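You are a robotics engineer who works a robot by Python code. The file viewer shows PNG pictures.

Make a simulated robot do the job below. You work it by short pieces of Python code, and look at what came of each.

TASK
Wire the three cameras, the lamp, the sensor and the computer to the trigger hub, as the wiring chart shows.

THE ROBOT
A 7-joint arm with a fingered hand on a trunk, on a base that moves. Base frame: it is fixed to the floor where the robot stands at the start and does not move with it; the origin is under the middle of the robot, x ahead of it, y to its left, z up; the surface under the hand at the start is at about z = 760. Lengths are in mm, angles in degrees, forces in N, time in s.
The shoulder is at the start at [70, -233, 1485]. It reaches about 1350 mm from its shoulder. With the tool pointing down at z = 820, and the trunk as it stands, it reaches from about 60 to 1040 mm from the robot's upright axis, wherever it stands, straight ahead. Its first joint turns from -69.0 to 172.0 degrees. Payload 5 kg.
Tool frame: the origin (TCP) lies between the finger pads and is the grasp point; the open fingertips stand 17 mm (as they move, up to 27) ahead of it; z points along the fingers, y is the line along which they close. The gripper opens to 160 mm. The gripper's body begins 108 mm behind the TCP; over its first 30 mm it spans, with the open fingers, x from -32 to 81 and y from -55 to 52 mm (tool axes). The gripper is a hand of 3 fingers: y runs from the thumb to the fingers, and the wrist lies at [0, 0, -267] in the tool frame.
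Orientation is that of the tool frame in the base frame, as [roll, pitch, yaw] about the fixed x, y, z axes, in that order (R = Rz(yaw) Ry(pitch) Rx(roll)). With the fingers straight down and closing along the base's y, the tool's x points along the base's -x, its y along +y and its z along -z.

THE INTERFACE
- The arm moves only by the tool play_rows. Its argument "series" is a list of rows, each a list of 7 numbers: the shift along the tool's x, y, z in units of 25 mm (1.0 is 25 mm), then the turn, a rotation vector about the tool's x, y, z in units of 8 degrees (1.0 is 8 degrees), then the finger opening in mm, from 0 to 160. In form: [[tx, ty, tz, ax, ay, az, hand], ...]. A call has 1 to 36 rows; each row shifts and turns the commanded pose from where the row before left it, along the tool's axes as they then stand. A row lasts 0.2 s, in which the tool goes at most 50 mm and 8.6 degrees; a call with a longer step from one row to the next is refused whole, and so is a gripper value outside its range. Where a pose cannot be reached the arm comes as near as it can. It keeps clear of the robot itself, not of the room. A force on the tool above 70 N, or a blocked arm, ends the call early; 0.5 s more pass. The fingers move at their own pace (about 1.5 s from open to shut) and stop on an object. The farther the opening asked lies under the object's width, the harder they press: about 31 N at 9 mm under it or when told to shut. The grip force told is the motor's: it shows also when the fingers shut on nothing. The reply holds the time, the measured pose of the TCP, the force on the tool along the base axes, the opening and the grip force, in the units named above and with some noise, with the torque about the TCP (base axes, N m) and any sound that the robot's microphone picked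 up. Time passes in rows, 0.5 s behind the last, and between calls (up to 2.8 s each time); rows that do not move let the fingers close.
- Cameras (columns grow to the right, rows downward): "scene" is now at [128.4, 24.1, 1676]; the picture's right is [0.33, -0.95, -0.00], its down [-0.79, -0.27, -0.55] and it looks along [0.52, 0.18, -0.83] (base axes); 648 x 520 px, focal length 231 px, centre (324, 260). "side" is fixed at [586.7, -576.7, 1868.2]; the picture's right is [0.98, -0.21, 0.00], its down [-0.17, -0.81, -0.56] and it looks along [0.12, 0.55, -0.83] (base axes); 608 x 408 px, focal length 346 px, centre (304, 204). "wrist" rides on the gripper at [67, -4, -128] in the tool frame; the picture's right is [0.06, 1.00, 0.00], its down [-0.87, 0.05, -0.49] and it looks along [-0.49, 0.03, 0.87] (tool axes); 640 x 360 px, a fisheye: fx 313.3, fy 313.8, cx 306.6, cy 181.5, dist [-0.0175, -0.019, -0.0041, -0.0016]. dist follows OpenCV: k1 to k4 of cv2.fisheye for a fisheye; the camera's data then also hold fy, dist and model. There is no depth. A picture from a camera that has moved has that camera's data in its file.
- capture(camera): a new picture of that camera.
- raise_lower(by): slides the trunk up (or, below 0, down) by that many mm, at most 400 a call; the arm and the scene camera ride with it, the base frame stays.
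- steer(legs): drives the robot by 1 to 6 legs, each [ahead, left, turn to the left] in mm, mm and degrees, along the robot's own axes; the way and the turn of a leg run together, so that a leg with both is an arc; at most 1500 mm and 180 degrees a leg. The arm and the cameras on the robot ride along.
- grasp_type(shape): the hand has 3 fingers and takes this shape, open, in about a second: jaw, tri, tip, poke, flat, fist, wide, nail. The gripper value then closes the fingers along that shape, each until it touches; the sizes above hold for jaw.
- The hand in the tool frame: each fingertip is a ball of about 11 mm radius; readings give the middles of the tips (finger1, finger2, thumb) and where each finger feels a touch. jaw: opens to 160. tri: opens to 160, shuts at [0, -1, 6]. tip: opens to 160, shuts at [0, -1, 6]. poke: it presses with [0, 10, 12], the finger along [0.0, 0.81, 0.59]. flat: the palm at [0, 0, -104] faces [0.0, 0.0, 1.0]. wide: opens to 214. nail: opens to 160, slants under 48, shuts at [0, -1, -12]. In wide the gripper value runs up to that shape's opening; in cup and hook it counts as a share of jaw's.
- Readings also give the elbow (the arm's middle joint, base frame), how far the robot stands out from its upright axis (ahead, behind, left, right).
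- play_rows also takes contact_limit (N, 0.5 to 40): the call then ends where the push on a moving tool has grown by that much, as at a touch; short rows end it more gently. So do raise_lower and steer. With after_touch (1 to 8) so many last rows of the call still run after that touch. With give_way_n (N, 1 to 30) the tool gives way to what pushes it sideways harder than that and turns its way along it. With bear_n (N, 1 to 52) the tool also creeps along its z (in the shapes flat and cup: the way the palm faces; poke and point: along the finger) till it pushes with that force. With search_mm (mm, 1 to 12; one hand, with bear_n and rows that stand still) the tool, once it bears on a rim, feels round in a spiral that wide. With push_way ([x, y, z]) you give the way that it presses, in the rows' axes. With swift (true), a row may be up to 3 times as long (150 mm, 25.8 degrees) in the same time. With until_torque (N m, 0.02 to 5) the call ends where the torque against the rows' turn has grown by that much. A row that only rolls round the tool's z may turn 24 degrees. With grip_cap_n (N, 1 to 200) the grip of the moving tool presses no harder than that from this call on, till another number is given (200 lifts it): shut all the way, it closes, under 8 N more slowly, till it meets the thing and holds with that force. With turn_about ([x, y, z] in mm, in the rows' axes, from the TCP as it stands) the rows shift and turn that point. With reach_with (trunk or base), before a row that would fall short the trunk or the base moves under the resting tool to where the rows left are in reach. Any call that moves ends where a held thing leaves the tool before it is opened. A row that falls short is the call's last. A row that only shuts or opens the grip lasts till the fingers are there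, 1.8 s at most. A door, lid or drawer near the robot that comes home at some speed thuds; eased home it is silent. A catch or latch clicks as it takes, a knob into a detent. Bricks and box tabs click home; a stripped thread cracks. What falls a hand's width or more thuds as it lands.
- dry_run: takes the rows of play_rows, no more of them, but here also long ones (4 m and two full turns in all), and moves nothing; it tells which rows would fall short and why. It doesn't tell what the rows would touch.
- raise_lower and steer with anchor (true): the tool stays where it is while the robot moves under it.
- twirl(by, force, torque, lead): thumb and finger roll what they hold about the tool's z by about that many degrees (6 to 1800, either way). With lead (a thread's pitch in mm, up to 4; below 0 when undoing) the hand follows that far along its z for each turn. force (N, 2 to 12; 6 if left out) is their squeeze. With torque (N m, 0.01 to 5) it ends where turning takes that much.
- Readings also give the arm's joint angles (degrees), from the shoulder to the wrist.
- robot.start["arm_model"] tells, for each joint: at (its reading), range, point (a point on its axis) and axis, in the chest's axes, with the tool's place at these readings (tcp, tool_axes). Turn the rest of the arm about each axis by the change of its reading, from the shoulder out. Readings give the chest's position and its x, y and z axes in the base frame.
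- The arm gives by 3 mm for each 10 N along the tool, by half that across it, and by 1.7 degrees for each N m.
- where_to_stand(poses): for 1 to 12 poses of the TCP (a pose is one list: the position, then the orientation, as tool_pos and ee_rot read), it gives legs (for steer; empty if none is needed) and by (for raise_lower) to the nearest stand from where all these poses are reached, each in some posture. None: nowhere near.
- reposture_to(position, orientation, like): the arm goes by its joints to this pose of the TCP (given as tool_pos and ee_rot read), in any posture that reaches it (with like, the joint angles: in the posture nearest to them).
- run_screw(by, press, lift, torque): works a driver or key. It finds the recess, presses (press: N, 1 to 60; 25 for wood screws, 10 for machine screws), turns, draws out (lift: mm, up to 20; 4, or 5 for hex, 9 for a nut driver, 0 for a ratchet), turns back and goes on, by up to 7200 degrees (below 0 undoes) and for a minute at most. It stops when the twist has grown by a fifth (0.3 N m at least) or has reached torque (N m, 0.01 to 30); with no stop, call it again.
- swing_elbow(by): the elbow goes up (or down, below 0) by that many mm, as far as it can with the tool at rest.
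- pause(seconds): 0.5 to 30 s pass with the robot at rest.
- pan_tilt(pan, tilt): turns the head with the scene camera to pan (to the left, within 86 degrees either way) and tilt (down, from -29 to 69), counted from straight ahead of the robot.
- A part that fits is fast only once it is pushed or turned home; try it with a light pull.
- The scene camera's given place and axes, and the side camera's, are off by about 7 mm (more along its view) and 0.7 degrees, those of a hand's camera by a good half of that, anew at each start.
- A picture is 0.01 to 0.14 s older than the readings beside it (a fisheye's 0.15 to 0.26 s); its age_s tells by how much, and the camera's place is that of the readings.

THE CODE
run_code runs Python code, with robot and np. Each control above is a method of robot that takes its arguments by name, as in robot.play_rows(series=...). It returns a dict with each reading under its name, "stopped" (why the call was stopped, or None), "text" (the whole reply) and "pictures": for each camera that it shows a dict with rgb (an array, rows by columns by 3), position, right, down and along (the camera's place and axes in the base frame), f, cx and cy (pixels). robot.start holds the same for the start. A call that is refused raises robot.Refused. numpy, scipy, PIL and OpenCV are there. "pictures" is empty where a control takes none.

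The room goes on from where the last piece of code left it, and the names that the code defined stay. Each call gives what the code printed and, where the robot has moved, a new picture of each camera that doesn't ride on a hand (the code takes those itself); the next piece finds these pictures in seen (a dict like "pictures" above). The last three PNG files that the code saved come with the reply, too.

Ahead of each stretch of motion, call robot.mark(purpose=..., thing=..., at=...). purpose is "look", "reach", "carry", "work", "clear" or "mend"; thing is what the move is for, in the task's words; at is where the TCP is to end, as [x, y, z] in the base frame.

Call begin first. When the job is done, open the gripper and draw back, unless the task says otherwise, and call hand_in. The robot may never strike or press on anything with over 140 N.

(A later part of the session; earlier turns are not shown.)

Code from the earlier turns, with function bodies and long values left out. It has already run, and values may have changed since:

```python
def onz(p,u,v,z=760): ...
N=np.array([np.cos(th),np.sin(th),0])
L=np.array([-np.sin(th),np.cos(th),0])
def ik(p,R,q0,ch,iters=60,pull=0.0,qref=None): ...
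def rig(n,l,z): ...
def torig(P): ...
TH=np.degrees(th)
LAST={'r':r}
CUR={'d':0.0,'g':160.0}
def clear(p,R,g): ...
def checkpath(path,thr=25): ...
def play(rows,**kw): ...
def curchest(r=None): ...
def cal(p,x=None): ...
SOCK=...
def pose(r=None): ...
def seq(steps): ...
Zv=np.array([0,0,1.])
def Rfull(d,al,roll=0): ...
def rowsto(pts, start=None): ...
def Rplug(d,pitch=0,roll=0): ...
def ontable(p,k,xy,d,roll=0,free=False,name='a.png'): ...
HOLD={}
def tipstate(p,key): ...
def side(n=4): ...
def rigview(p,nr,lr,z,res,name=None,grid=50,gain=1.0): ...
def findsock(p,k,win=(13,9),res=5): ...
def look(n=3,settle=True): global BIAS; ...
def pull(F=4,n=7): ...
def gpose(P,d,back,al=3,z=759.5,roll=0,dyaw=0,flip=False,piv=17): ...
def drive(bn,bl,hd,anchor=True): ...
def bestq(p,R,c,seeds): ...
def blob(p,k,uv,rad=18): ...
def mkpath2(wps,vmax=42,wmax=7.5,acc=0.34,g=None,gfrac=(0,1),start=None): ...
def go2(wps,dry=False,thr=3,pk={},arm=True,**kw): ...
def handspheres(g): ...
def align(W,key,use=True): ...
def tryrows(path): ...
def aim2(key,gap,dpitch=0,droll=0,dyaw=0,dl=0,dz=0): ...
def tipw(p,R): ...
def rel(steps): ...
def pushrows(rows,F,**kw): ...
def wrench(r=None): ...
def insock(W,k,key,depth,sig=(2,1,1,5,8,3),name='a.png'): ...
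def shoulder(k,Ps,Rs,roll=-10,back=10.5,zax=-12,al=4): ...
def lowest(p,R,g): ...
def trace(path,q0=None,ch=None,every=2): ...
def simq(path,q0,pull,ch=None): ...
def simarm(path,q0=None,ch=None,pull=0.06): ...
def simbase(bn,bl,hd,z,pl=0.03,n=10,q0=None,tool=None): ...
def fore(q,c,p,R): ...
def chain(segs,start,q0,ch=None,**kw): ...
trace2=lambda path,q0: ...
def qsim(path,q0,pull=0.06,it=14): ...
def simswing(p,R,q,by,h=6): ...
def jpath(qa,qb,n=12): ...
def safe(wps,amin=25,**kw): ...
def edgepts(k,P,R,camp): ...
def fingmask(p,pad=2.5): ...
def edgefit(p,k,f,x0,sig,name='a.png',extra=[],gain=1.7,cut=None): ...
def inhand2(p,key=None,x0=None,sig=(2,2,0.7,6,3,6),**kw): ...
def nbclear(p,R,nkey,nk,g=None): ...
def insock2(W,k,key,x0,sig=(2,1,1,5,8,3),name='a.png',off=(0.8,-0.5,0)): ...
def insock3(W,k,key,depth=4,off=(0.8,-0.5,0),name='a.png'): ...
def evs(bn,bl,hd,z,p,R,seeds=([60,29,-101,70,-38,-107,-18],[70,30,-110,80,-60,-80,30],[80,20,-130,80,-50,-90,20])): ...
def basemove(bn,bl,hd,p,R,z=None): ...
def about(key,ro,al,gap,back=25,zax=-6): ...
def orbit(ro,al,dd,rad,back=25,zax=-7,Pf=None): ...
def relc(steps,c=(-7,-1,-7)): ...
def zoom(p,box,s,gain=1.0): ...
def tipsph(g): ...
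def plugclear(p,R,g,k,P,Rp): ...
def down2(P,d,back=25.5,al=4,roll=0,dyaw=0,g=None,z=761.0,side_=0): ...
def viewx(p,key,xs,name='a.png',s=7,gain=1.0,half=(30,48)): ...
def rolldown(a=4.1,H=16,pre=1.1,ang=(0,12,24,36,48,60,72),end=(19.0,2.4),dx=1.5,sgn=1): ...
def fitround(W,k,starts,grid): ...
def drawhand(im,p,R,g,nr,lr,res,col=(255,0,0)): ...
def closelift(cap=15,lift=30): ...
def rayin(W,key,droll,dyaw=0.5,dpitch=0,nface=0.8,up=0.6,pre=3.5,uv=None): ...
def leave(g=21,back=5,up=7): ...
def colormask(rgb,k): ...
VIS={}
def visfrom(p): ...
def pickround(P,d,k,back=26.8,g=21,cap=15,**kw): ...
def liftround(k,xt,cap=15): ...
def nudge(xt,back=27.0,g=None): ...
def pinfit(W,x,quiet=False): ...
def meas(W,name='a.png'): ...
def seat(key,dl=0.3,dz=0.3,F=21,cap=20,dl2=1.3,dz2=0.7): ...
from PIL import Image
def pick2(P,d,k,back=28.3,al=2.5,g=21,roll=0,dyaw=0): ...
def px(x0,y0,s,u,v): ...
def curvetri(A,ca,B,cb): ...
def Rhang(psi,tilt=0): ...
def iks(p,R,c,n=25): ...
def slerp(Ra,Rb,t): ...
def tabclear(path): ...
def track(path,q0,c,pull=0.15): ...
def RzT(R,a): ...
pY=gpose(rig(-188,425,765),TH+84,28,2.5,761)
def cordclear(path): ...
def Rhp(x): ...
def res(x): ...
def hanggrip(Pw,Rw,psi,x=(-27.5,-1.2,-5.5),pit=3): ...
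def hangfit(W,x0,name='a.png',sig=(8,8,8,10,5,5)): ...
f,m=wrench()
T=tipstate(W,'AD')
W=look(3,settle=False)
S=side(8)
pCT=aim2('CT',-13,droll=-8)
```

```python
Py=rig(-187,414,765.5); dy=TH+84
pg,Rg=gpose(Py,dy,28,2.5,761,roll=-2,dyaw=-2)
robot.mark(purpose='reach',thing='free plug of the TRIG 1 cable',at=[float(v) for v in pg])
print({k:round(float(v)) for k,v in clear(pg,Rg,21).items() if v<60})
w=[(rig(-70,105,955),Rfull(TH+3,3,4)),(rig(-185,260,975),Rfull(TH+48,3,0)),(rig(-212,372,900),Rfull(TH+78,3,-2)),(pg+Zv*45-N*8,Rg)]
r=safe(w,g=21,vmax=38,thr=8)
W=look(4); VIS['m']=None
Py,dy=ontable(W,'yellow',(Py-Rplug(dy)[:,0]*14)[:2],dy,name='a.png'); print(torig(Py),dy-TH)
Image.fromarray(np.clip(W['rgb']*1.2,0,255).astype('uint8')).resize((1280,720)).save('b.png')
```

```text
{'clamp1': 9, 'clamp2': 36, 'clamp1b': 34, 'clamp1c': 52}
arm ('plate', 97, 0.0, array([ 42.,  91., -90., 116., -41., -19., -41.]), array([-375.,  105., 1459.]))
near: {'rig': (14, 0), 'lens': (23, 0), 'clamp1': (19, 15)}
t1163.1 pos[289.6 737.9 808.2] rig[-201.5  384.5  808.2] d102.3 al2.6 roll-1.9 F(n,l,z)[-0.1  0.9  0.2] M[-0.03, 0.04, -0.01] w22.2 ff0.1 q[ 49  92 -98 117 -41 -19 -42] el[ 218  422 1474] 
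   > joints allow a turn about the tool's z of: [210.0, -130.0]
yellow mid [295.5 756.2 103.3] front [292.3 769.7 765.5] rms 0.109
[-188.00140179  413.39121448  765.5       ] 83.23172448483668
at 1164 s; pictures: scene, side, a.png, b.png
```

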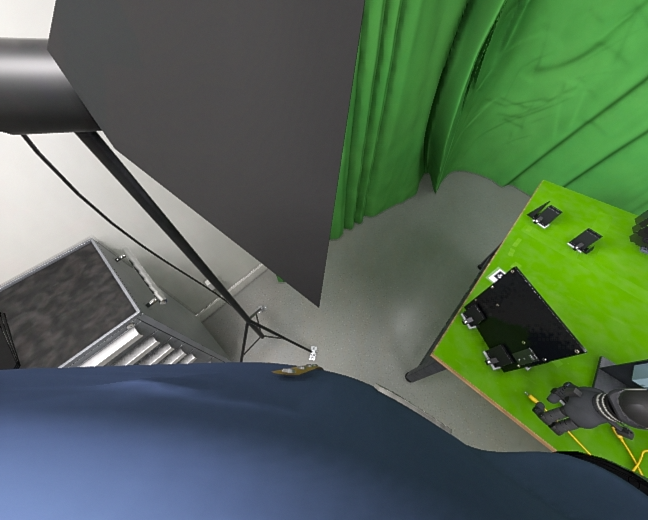

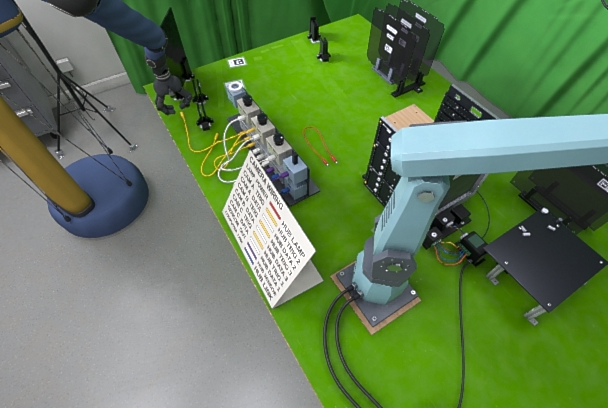

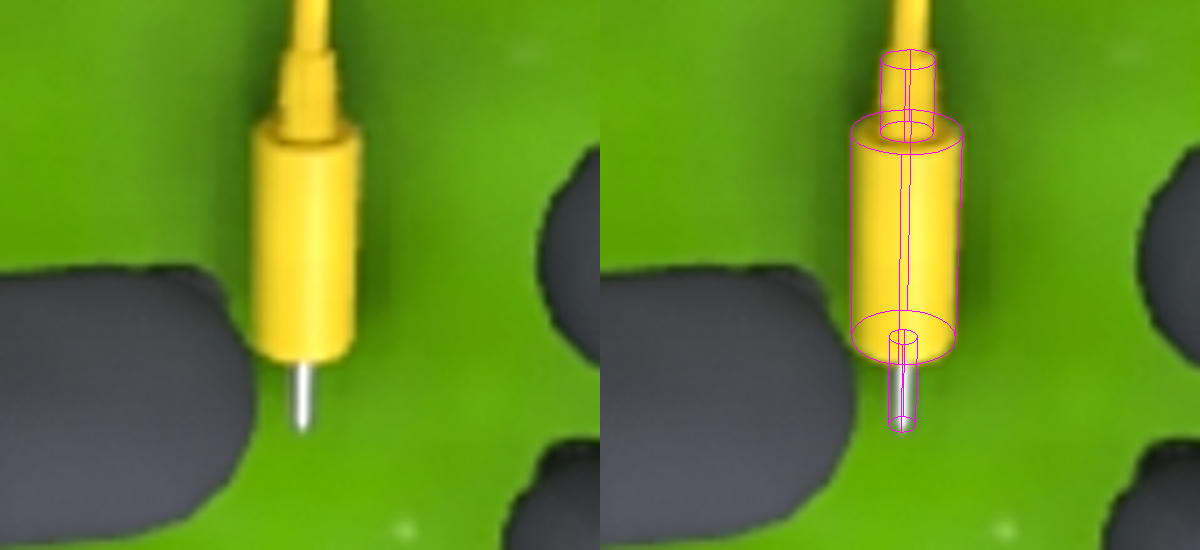

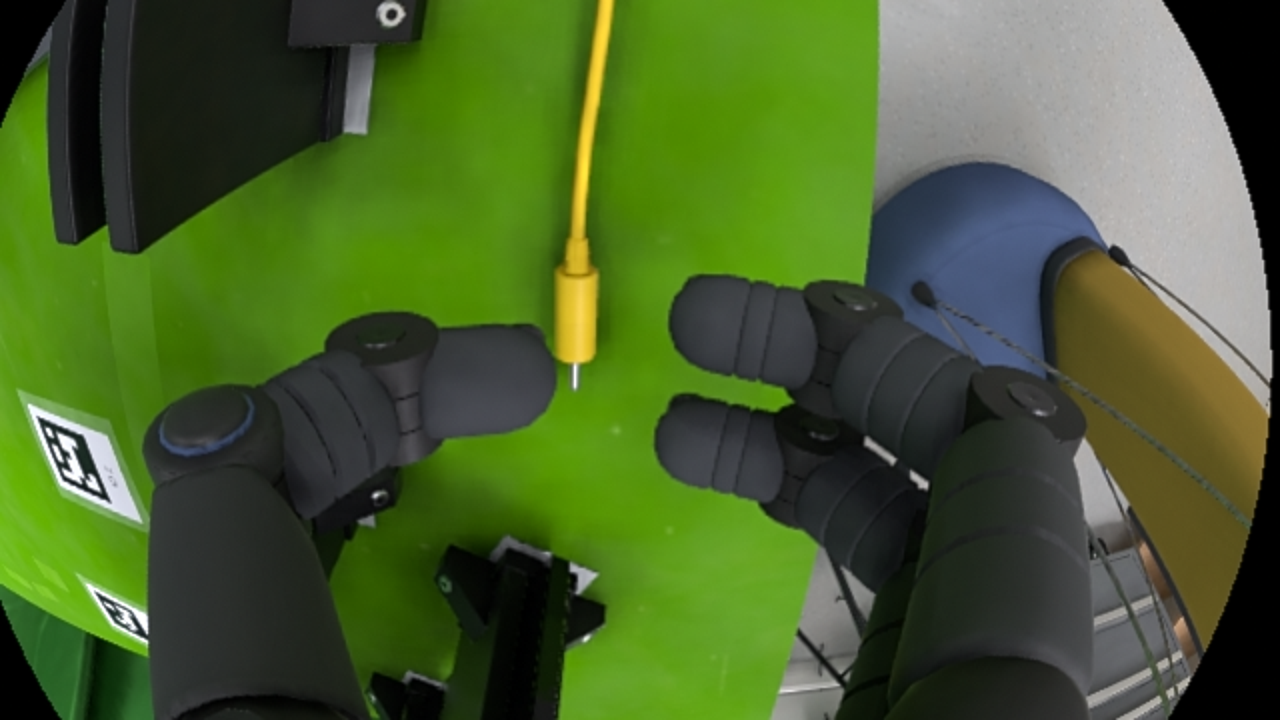

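```python
q=cal(W); print([torig(onz(q,*uv,z)).round() for uv,z in (((65,125),892),((33,121),892),((165,70),772))])
pg,Rg=gpose(Py,dy,28.2,2.5,761,roll=-1,dyaw=-1)
r=play(rowsto([(pg+Zv*14,Rg,21,2),(pg-Zv*3,Rg,21,2)]),contact_limit=2.5)
Wp=look(3,settle=False); t,R=Wp['tool']; VIS['m']=None
Pp,dp=ontable(Wp,'yellow',(Py-Rplug(dy)[:,0]*14)[:2],dy,name='c.png'); xt=R.T@(Pp-t); print('in tool',xt.round(1),round(dp-CUR['d'],1),t[2].round(1),r.get('touch'))
```

```text
[array([-168.,  325.,  892.]), array([-157.,  322.,  892.]), array([-127.,  337.,  772.])]
t1166.5 pos[297.  742.3 761.1] rig[-193.   386.   761.1] d102.3 al2.5 roll-0.8 F(n,l,z)[-0.9 -0.4  0.7] M[-0.04, 0.03, 0.01] w22.2 ff0.1 q[ 47  87 -99 111 -38 -17 -43] el[ 236  445 1441] STOP:stopped in row 4: the force on the tool changed by as much as was asked; the commanded pose now lies on the row's line, as far along as the tool got
   > touch: [[21.7, 15.5, -1.9], -, -]
   > joints allow a turn about the tool's z of: [210.0, -120.0]
   > stopped in row 4: the force on the tool changed by as much as was asked; the commanded pose now lies on the row's line, as far along as the tool got
yellow mid [297.1 756.8 103.4] front [293.9 770.4 765.5] rms 0.107
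in tool [-28.6  -1.2  -4.4] 1.2 759.8 [[21.7, 15.5, -1.9], None, None]
at 1166 s; pictures: scene, side, c.png
```

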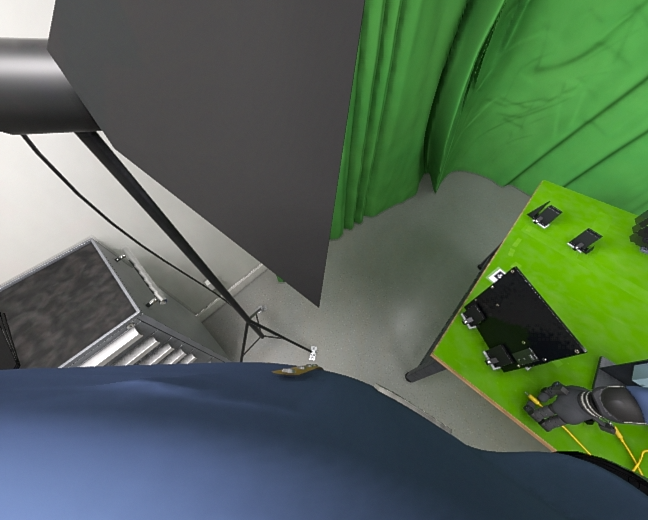

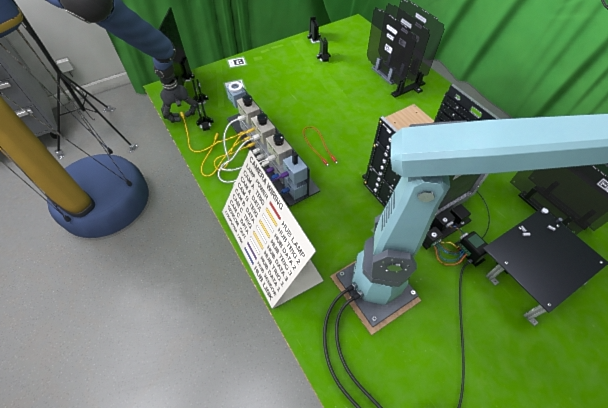

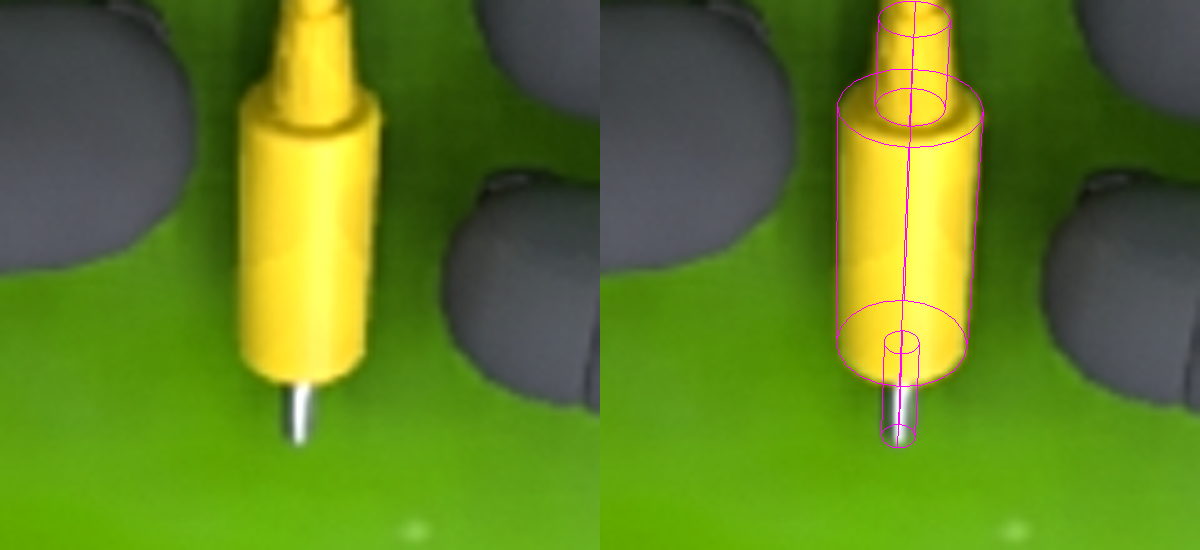

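```python
robot.mark(purpose='carry',thing='yellow trigger plug to camera C TRIG',at=[float(v) for v in pCT[0]])
r=closelift(cap=13,lift=30); HOLD.update(k='yellow',x=np.array([-28.6,-1.0,-3.5,3,3.5,0]))
W=look(4); meas(W); print(HOLD['x'].round(1))
for ro in (-6,-9,-12,-15,-18):
    pf,Rf=aim2('CT',-14,droll=ro)
    print(ro,'CD',plugclear(pf,Rf,12,'white',rig(1,SOCK['CD'][0],905),Rplug(TH)),'BD',plugclear(pf,Rf,12,'white',rig(1,SOCK['BD'][0],905),Rplug(TH)),{k:round(float(v)) for k,v in clear(pf,Rf,12).items() if v<60})
```

```text
t1168.3 pos[298.4 742.2 758.8] rig[-191.7  385.4  758.8] d102.3 al2.5 roll-0.8 F(n,l,z)[-1.5  0.3  2.2] M[-0.02, 0.01, 0.0] w3.5 ff3.9 q[ 47  87 -99 111 -38 -17 -43] el[ 232  444 1438] 
   > touch: [[13.9, 3.6, -4.9], [-16.1, 5.2, -9.5], [-1.7, -6.3, -8.8]]
   > joints allow a turn about the tool's z of: [210.0, -120.0]
t1169.7 pos[298.6 742.9 788.9] rig[-191.3  386.   788.9] d102.2 al2.6 roll-0.8 F(n,l,z)[-0.5  0.3 -0.2] M[0.01, -0.02, 0.02] w1.7 ff9.7 q[ 48  90 -97 114 -40 -17 -42] el[ 223  436 1455] 
   > touch: [[10.4, 0.7, -8.1], [-18.8, 4.6, -3.6], [-2.6, -6.5, -5.2]]
   > joints allow a turn about the tool's z of: [210.0, -120.0]
[[15.3, 8.6, -11.2], [-14.4, 13.3, -10.8], [-0.1, -14.5, -12.0]]
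in hand [-26.9  -0.2  -3.1   3.4   2.9   0. ] rms 0.084
pin fit [-26.9  -0.7  -3.1   2.4   3.2   0. ] width px 6.4
8.8 1.7 [[9.6, 0.9, -8.1], [-19.0, 5.4, -3.2], [-2.8, -5.8, -6.0]]
[-26.9  -0.7  -3.1   2.4   3.2   0. ]
-6 CD -1.2 BD 11.4 {'rig': -3, 'lens': 8}
-9 CD 0.6 BD 8.5 {'rig': -3, 'lens': 8}
-12 CD 2.5 BD 5.4 {'rig': -3, 'lens': 8}
-15 CD 4.4 BD 2.0 {'rig': -3, 'lens': 8}
-18 CD 6.1 BD -1.2 {'rig': -3, 'lens': 8}
at 1170 s; pictures: scene, side, a.png
```

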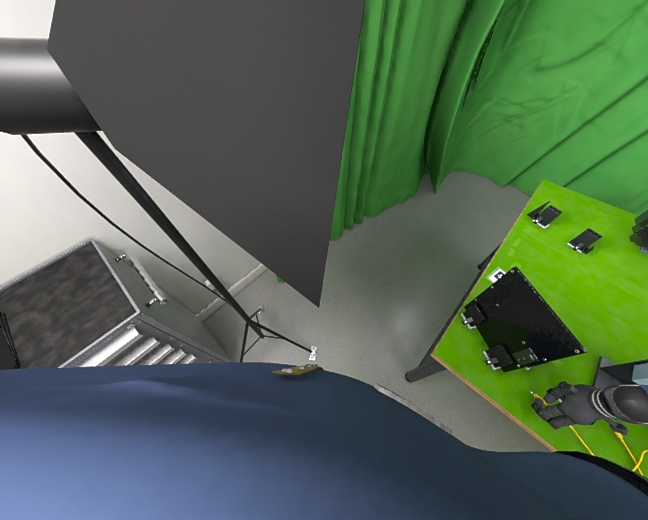

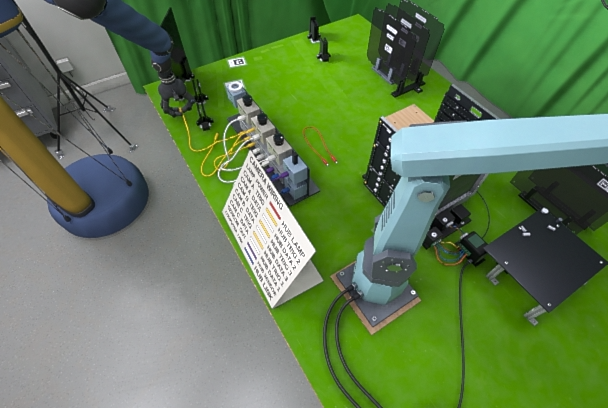

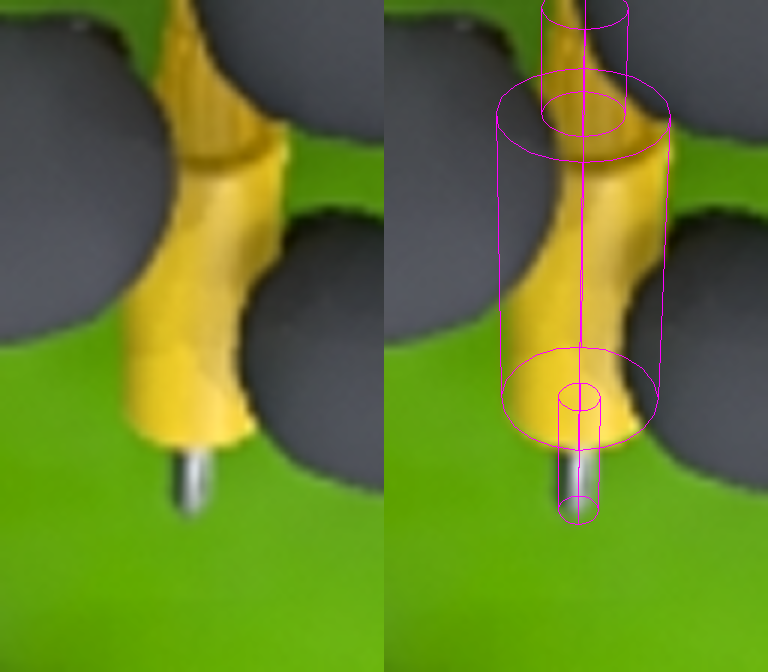

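```python
pa,Ra=aim2('CT',30,droll=-13,dz=16,dl=3)
w=[(rig(-218,368,890),Rfull(TH+78,3,-1)),(rig(-225,230,975),Rfull(TH+45,4,-3)),(rig(-180,50,995),Rfull(TH+12,4,-8)),(rig(-112,-85,965),Rfull(TH-1,4,-12)),(pa,Ra)]
path=mkpath2(w,vmax=30,acc=0.2); print(len(path),checkpath(path,60),tryrows(path))
r=safe(w,vmax=30,acc=0.2,thr=8)
W=look(4); viewx(W,'CT',[HOLD['x']],half=(36,60),s=7,gain=1.2); print(findsock(W,'CT',win=(8,8))); T=tipstate(W,'CT')
Image.fromarray(np.clip(W['rgb']*1.2,0,255).astype('uint8')).resize((1280,720)).save('b.png')
```

```text
28 {'rig': (42, 27), 'lens': (52, 27), 'clamp1': (18, 3), 'clamp2': (38, 0), 'clamp1b': (44, 0), 'chart': (33, 24)} every row is in reach
arm ('plate', 98, 0.0, array([ 40.,  98., -86.,  69., -46.,   7.,   6.]), array([-414.,   89., 1516.]))
near: {'clamp1': (18, 3)}
t1176.2 pos[586.7 311.  916. ] rig[ -68.5 -118.4  916. ] d18.1 al3.8 roll-13.0 F(n,l,z)[ 0.6 -0.6  0.1] M[0.01, -0.01, -0.02] w0.3 ff9.2 q[ 52  99 -94  69 -48   6   4] el[ 174  384 1512] 
   > touch: [[10.6, 0.2, -6.0], [-19.3, 4.5, -2.4], [-2.6, -6.2, -5.4]]
   > joints allow a turn about the tool's z of: [170.0, -180.0]
(array([301.7393799 , 257.00533328]), (-1.22, 0.11), (4.4, 4.0))
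tip n -28.5 dl 1.7 dz 18.1  yaw/pitch/roll [  0.4  -0.3 -13.1]
at 1177 s; pictures: scene, side, a.png, b.png
```

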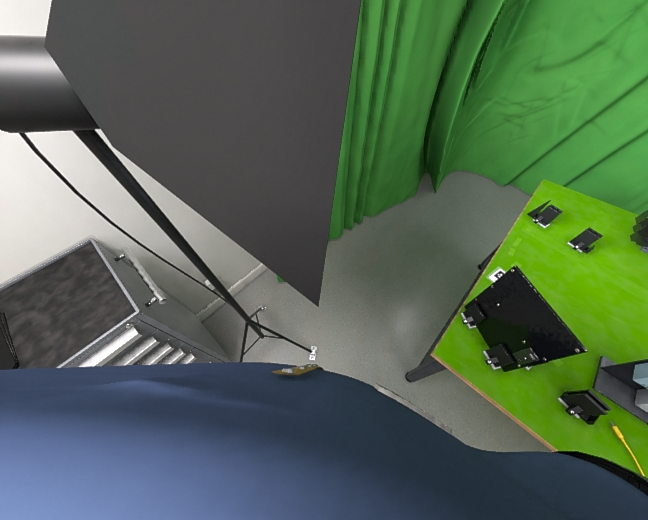

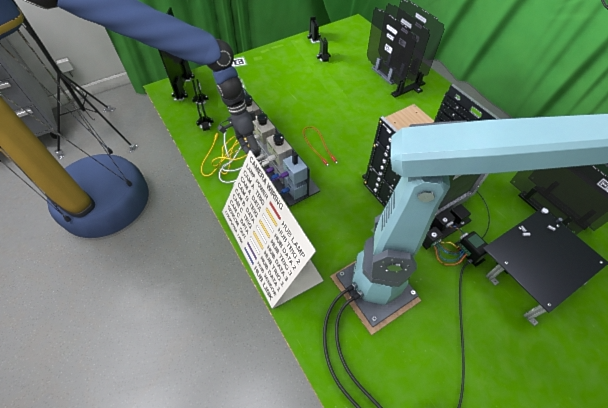

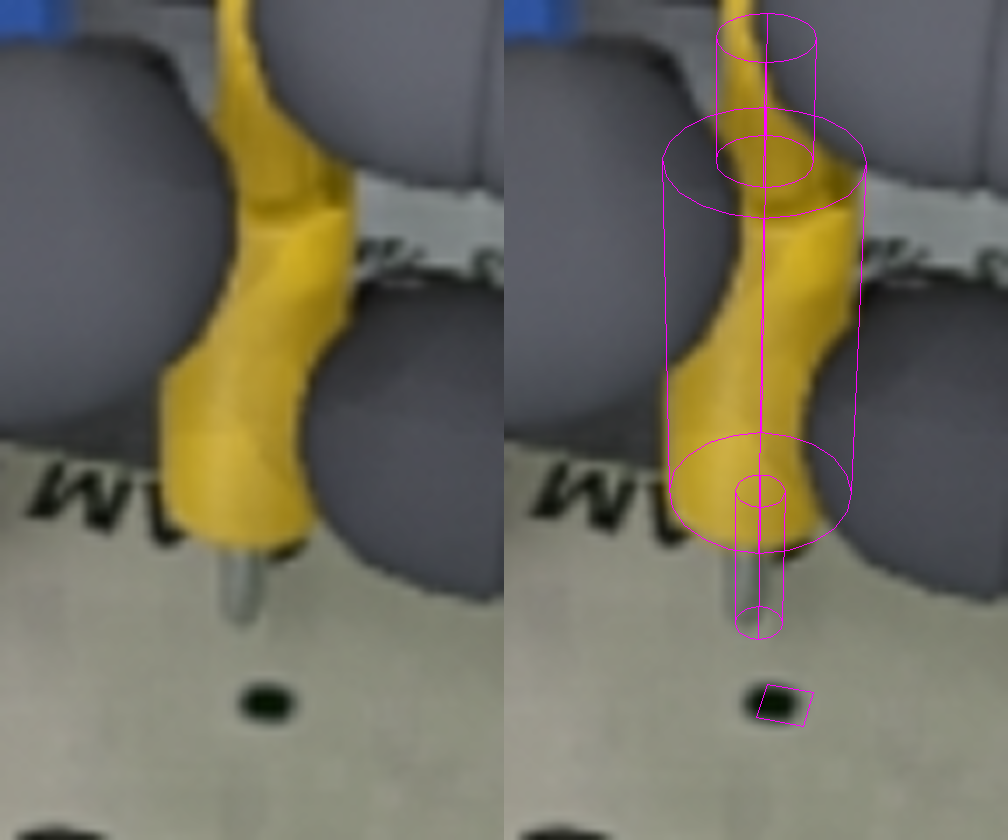

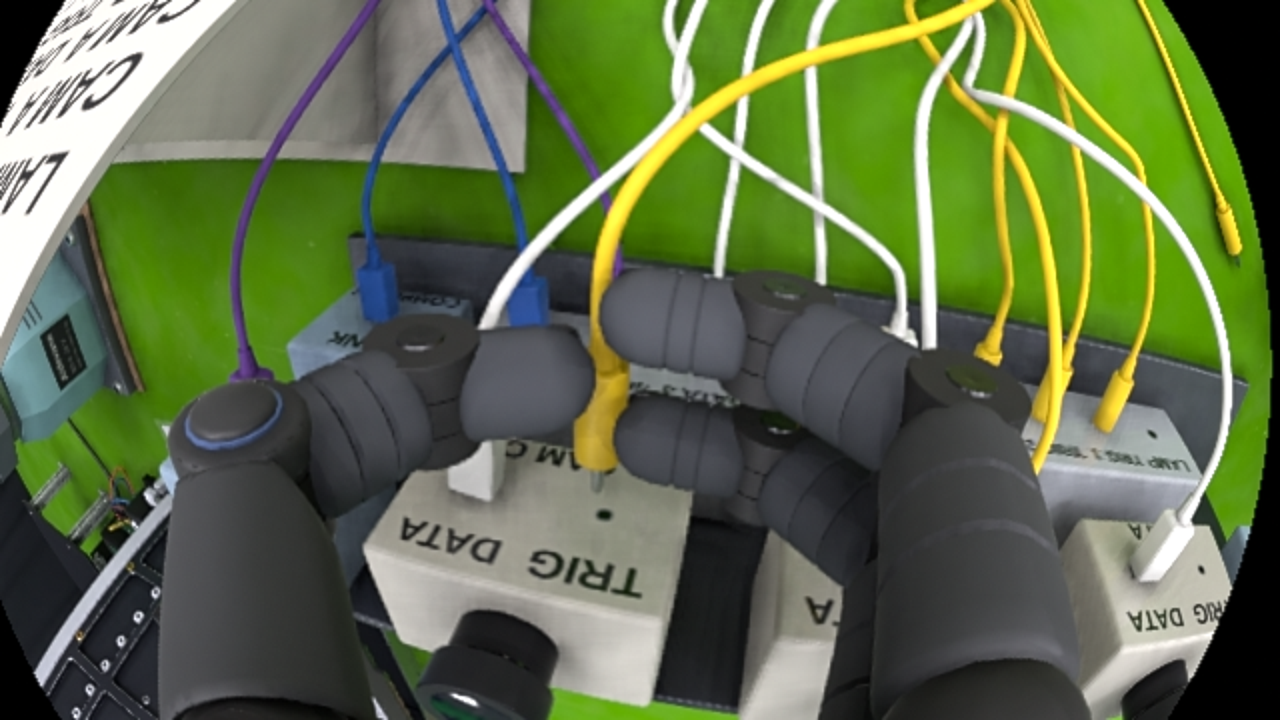

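```python
HOLD['x']=np.array([-26.9,-1.2,-2.8,1.4,5.0,0])
pa,Ra=aim2('CT',9,droll=-13,dz=2,dyaw=1,dl=-0.5)
r=go2([(pa,Ra)],vmax=14,thr=-5,pk=dict(grip_cap_n=16))
W=look(5); T=tipstate(W,'CT'); print(findsock(W,'CT',win=(6,5))); x=inhand2(W,'CT',sig=(2,2,0.5,6,4,0.1),gain=1.4,name='c.png'); viewx(W,'CT',[HOLD['x'],x],half=(28,56),s=7,gain=1.5)
```

```text
near: {'rig': (22, 3)}
t1177.8 pos[606.4 312.5 903. ] rig[ -49.5 -123.8  903. ] d19.1 al5.4 roll-12.8 F(n,l,z)[-0.8 -0.1  0. ] M[0.02, -0.02, -0.01] w0.3 ff11.0 q[ 51  97 -95  67 -45   7   3] el[ 189  396 1501] 
   > touch: [[9.9, 0.5, -5.8], [-19.5, 4.6, -3.0], [-4.0, -5.8, -5.5]]
   > joints allow a turn about the tool's z of: [170.0, -180.0]
tip n -9.2 dl -1.0 dz 3.1  yaw/pitch/roll [  0.4  -0.2 -13.1]
(array([299.33383097, 253.92748438]), (-0.63, 1.46), (4.4, 4.2))
in hand [-26.1  -1.   -2.7  -1.5   5.9  -0. ] rms 0.43 41
at 1178 s; pictures: scene, side, c.png, a.png
```

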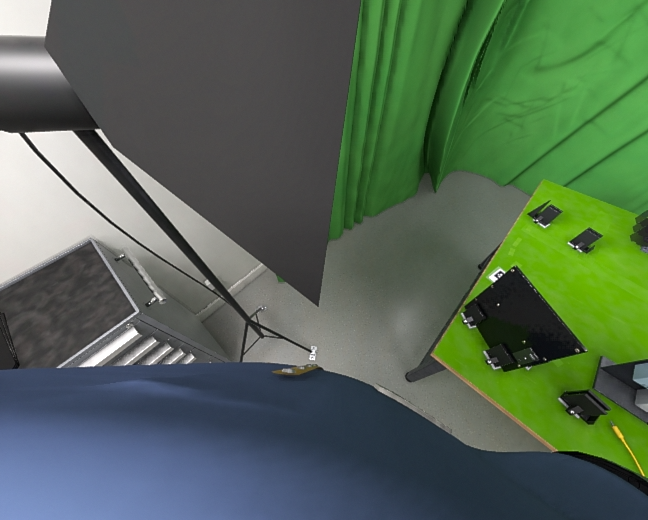

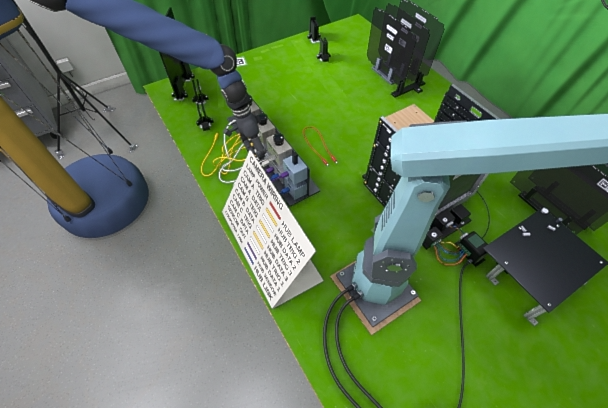

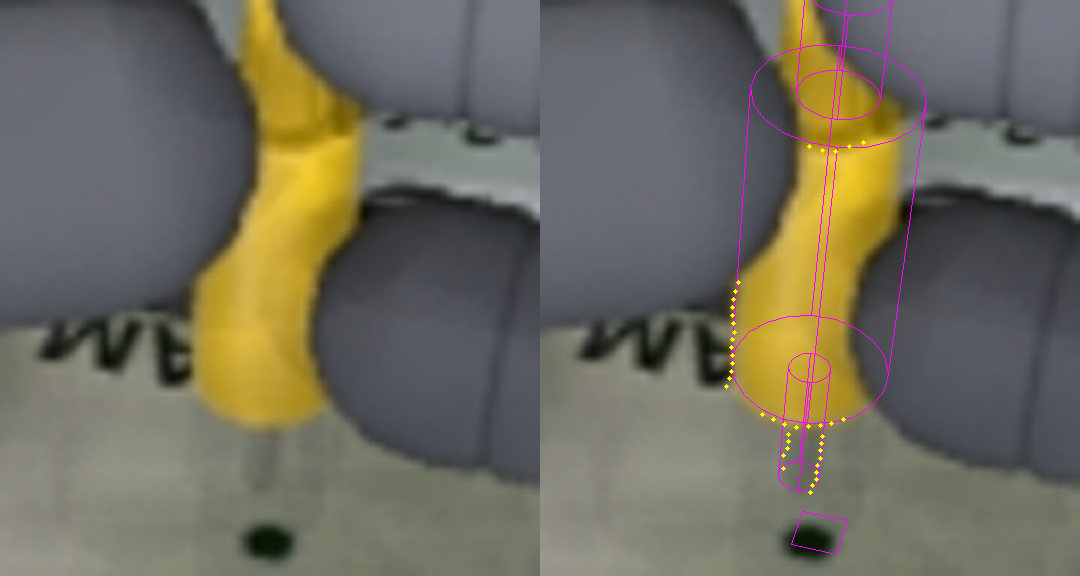

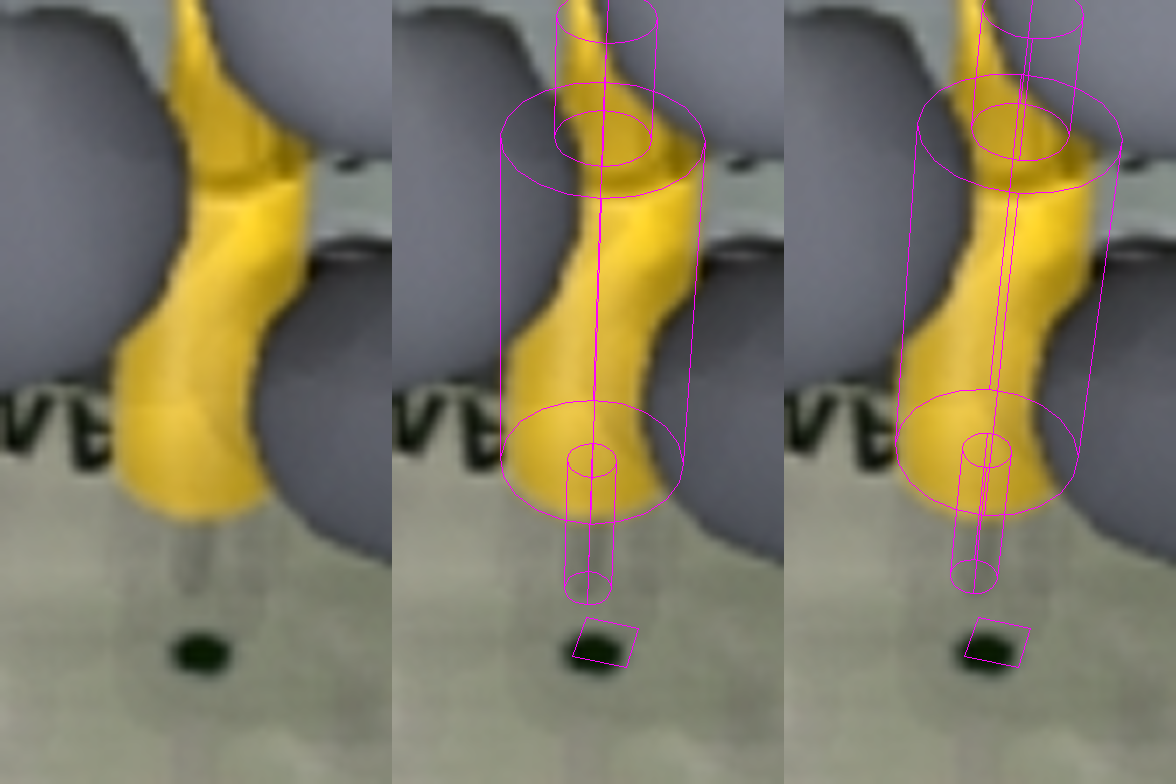

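```python
HOLD['x']=np.array([-26.7,-1.25,-2.8,1.4,5.4,0])
robot.mark(purpose='work',thing='yellow trigger plug into camera C TRIG',at=[float(v) for v in aim2('CT',-14,droll=-13)[0]])
r=rayin(W,'CT',-13,dyaw=0.8,nface=1.3,up=0.4,uv=findsock(W,'CT',win=(6,5))[0]); wrench()
W=look(3,settle=False); T=tipstate(W,'CT'); viewx(W,'CT',[HOLD['x']],half=(32,56),s=7,gain=1.5)
```

```text
socket [ 1.3  -0.88  0.73]
t1179.3 pos[615.4 317.1 902. ] rig[ -39.5 -122.5  902. ] d19.6 al5.3 roll-12.7 F(n,l,z)[-0.8 -1.2 -0.4] M[0.0, -0.01, -0.04] w0.3 ff10.7 q[ 51  96 -95  65 -45   7   2] el[ 192  400 1496] 
   > touch: [[9.7, 1.2, -4.9], [-19.2, 5.2, -2.7], [-3.5, -6.2, -4.5]]
   > joints allow a turn about the tool's z of: [170.0, -170.0]
t1180.3 pos[615.9 317.6 901.5] rig[ -38.9 -122.2  901.5] d19.7 al5.3 roll-12.8 F(n,l,z)[0.4 0.6 1.1] M[0.04, 0.02, 0.01] w0.3 ff12.8 q[ 51  96 -95  65 -45   7   2] el[ 192  400 1496] STOP:stopped in row 2: the force on the tool changed by as much as was asked; the commanded pose now lies on the row's line, as far along as the tool got
   > touch: [[9.9, 0.6, -6.4], [-18.4, 5.2, -2.9], [-2.2, -5.7, -3.8]]
   > joints allow a turn about the tool's z of: [170.0, -170.0]
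   > stopped in row 2: the force on the tool changed by as much as was asked; the commanded pose now lies on the row's line, as far along as the tool got
F nlz [0.4 0.6 1.1] M nlz [0.04 0.01 0.01]
tip n -0.4 dl -0.2 dz 2.2  yaw/pitch/roll [  0.9   0.3 -13. ]
at 1181 s; pictures: scene, side, a.png
```

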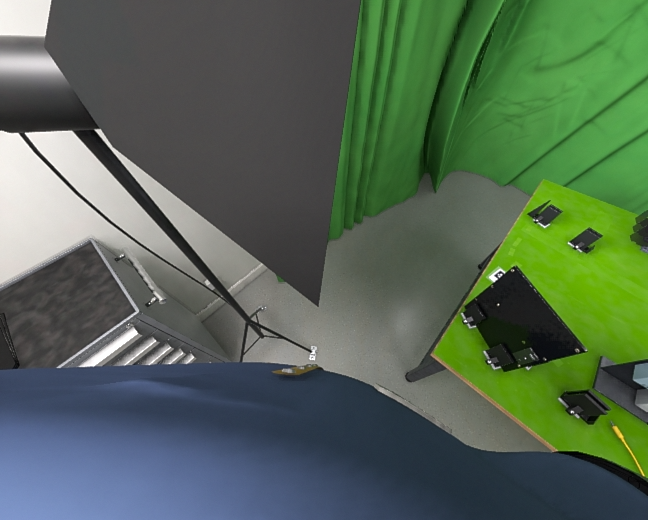

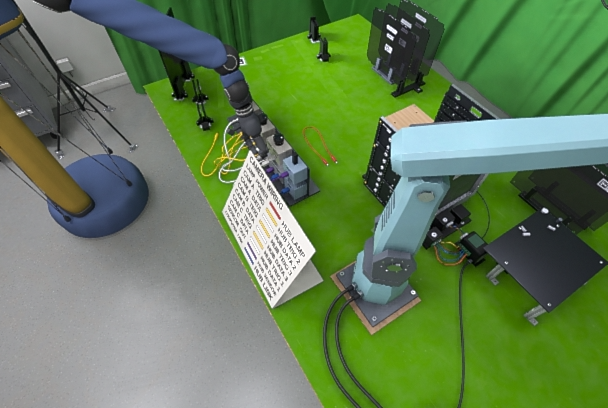

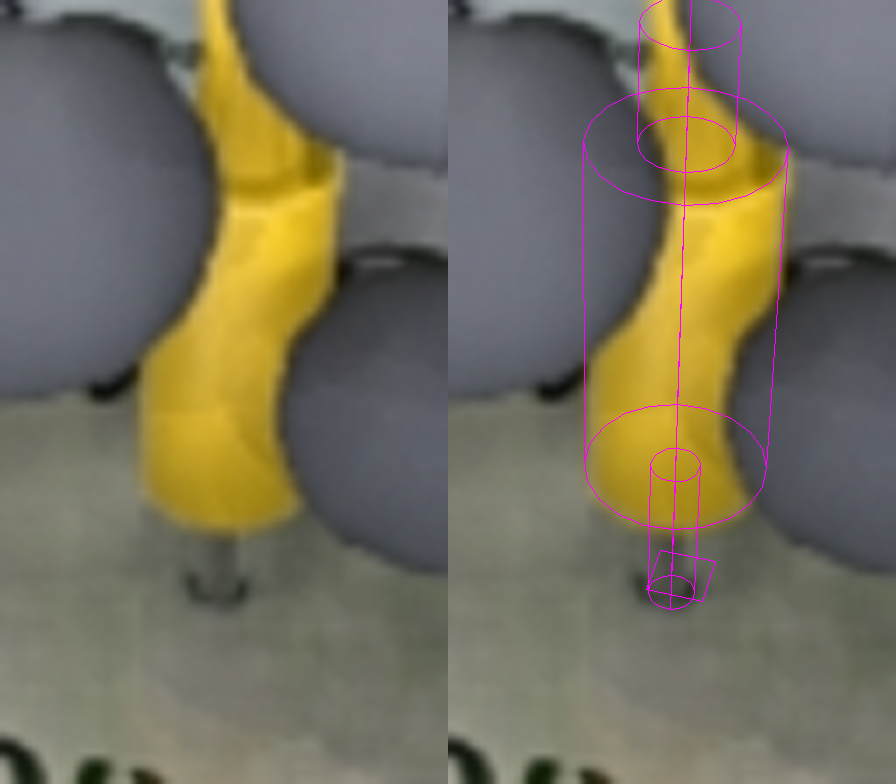

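```python
r=seat('CT',dl=0.0,dz=0.4,F=20,cap=21,dl2=0.9,dz2=0.5)
```

```text
t1182.2 pos[619.9 317.7 901.8] rig[ -35.1 -123.5  901.8] d19.7 al5.3 roll-12.7 F(n,l,z)[-2.3  1.   0.1] M[0.03, -0.01, 0.01] w0.3 ff15.9 q[ 51  96 -94  64 -46   7   1] el[ 196  402 1494] 
   > mean force: [-3.45, -0.16, -0.69]
   > touch: [[9.2, 1.4, -6.7], [-18.4, 4.6, -1.5], [-2.8, -5.9, -3.9]]
   > joints allow a turn about the tool's z of: [170.0, -170.0]
F nlz [-3.3  1.  -0.7] M nlz [ 0.02 -0.02  0.01]
tip n 4.3 dl -1.2 dz 2.4  yaw/pitch/roll [  1.    0.3 -12.9]
t1185.0 pos[627.3 319.6 902.3] rig[ -27.5 -124.2  902.3] d19.7 al5.0 roll-13.0 F(n,l,z)[-21.8   2.5  -0.2] M[0.05, -0.07, -0.01] w0.3 ff21.0 q[ 52  94 -94  63 -47   7   1] el[ 200  411 1485] 
   > mean force: [-16.07, -4.18, -0.64]
   > touch: [[10.3, 1.6, -5.6], [-19.5, 4.5, -1.4], [-3.0, -6.3, -4.6]]
   > joints allow a turn about the tool's z of: [170.0, -170.0]
   > heard: snap
F nlz [-16.5   1.6  -0.6] M nlz [ 0.02 -0.08 -0.01]
tip n 13.3 dl 0.1 dz 2.4  yaw/pitch/roll [  0.8   0.5 -13. ]
at 1185 s; pictures: scene, side, c.png, a.png
```

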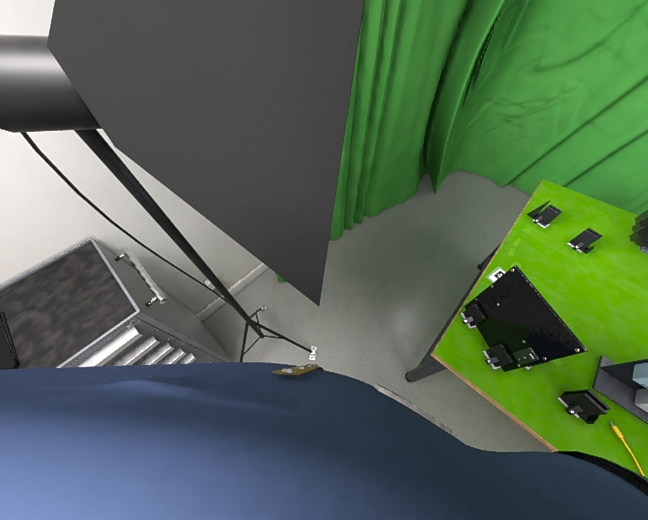

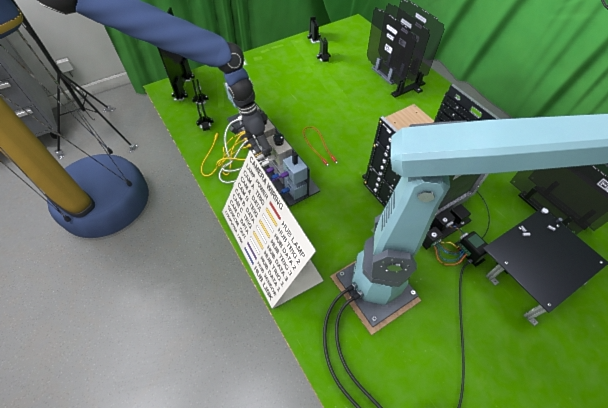

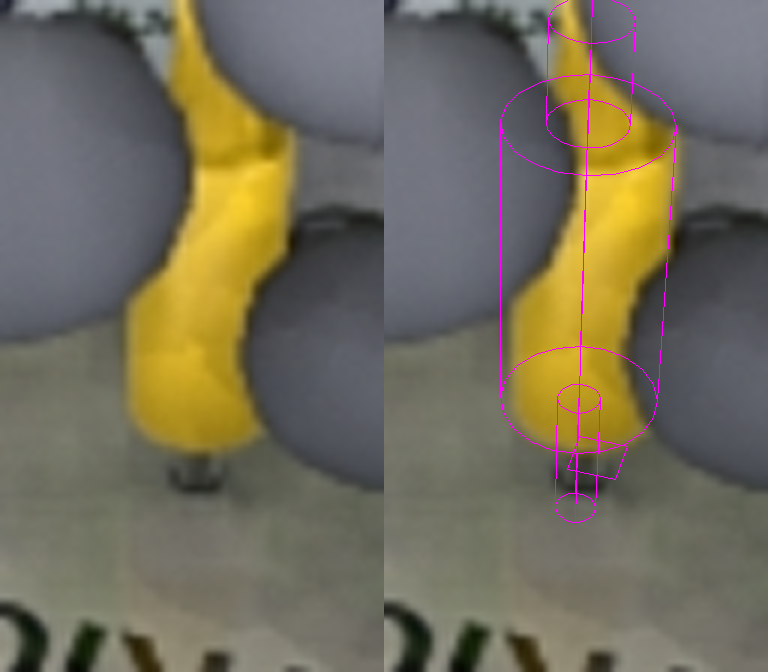

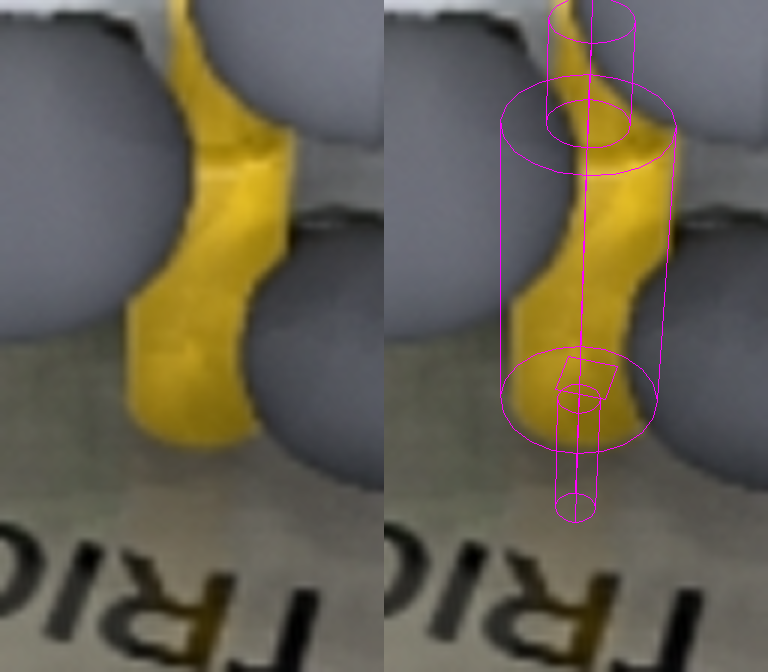

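```python
r=pull(3.4,9); f,m=wrench()
W=look(3,settle=False); T=tipstate(W,'CT')
if T[0]>9.0 and f[0]>1.5:
    p,R=pose(); robot.mark(purpose='clear',thing='yellow trigger plug in camera C TRIG',at=[float(v) for v in p-N*6-R[:,2]*20]); r=leave(g=17,back=6,up=20)
W=look(3,settle=False); viewx(W,'CT',[HOLD['x']],half=(40,70),s=5,gain=1.3,name='c.png')
Image.fromarray(np.clip(W['rgb']*1.2,0,255).astype('uint8')).resize((1280,720)).save('b.png')
S=side(8); rigview(S,(-330,330),(-700,300),763,1.25,'a.png')
```

```text
t1187.0 pos[624.9 322.4 901.9] rig[ -28.7 -120.8  901.9] d19.7 al5.3 roll-12.7 F(n,l,z)[ 4.1  0.1 -0.3] M[-0.01, 0.05, -0.01] w0.3 ff21.1 q[ 51  95 -94  64 -46   7   1] el[ 197  404 1491] 
   > mean force: [2.7, -0.35, -0.75]
   > touch: [[8.9, 1.4, -5.1], [-18.6, 5.5, -1.9], [-5.1, -6.0, -4.4]]
   > joints allow a turn about the tool's z of: [170.0, -170.0]
F nlz [ 2.4 -1.3 -0.8] M nlz [ 0.01  0.05 -0.01]
tip n 10.6 dl 1.0 dz 2.0  yaw/pitch/roll [  0.9   0.2 -12.9]
t1188.5 pos[614.1 322.7 921.6] rig[ -38.8 -116.9  921.6] d19.7 al5.4 roll-12.8 F(n,l,z)[-0.2  0.7  0.5] M[0.01, -0.01, 0.01] w17.6 ff0.1 q[ 51  98 -92  67 -48   6   2] el[ 184  390 1508] 
   > joints allow a turn about the tool's z of: [170.0, -180.0]
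at 1189 s; pictures: scene, side, c.png, b.png, a.png
```

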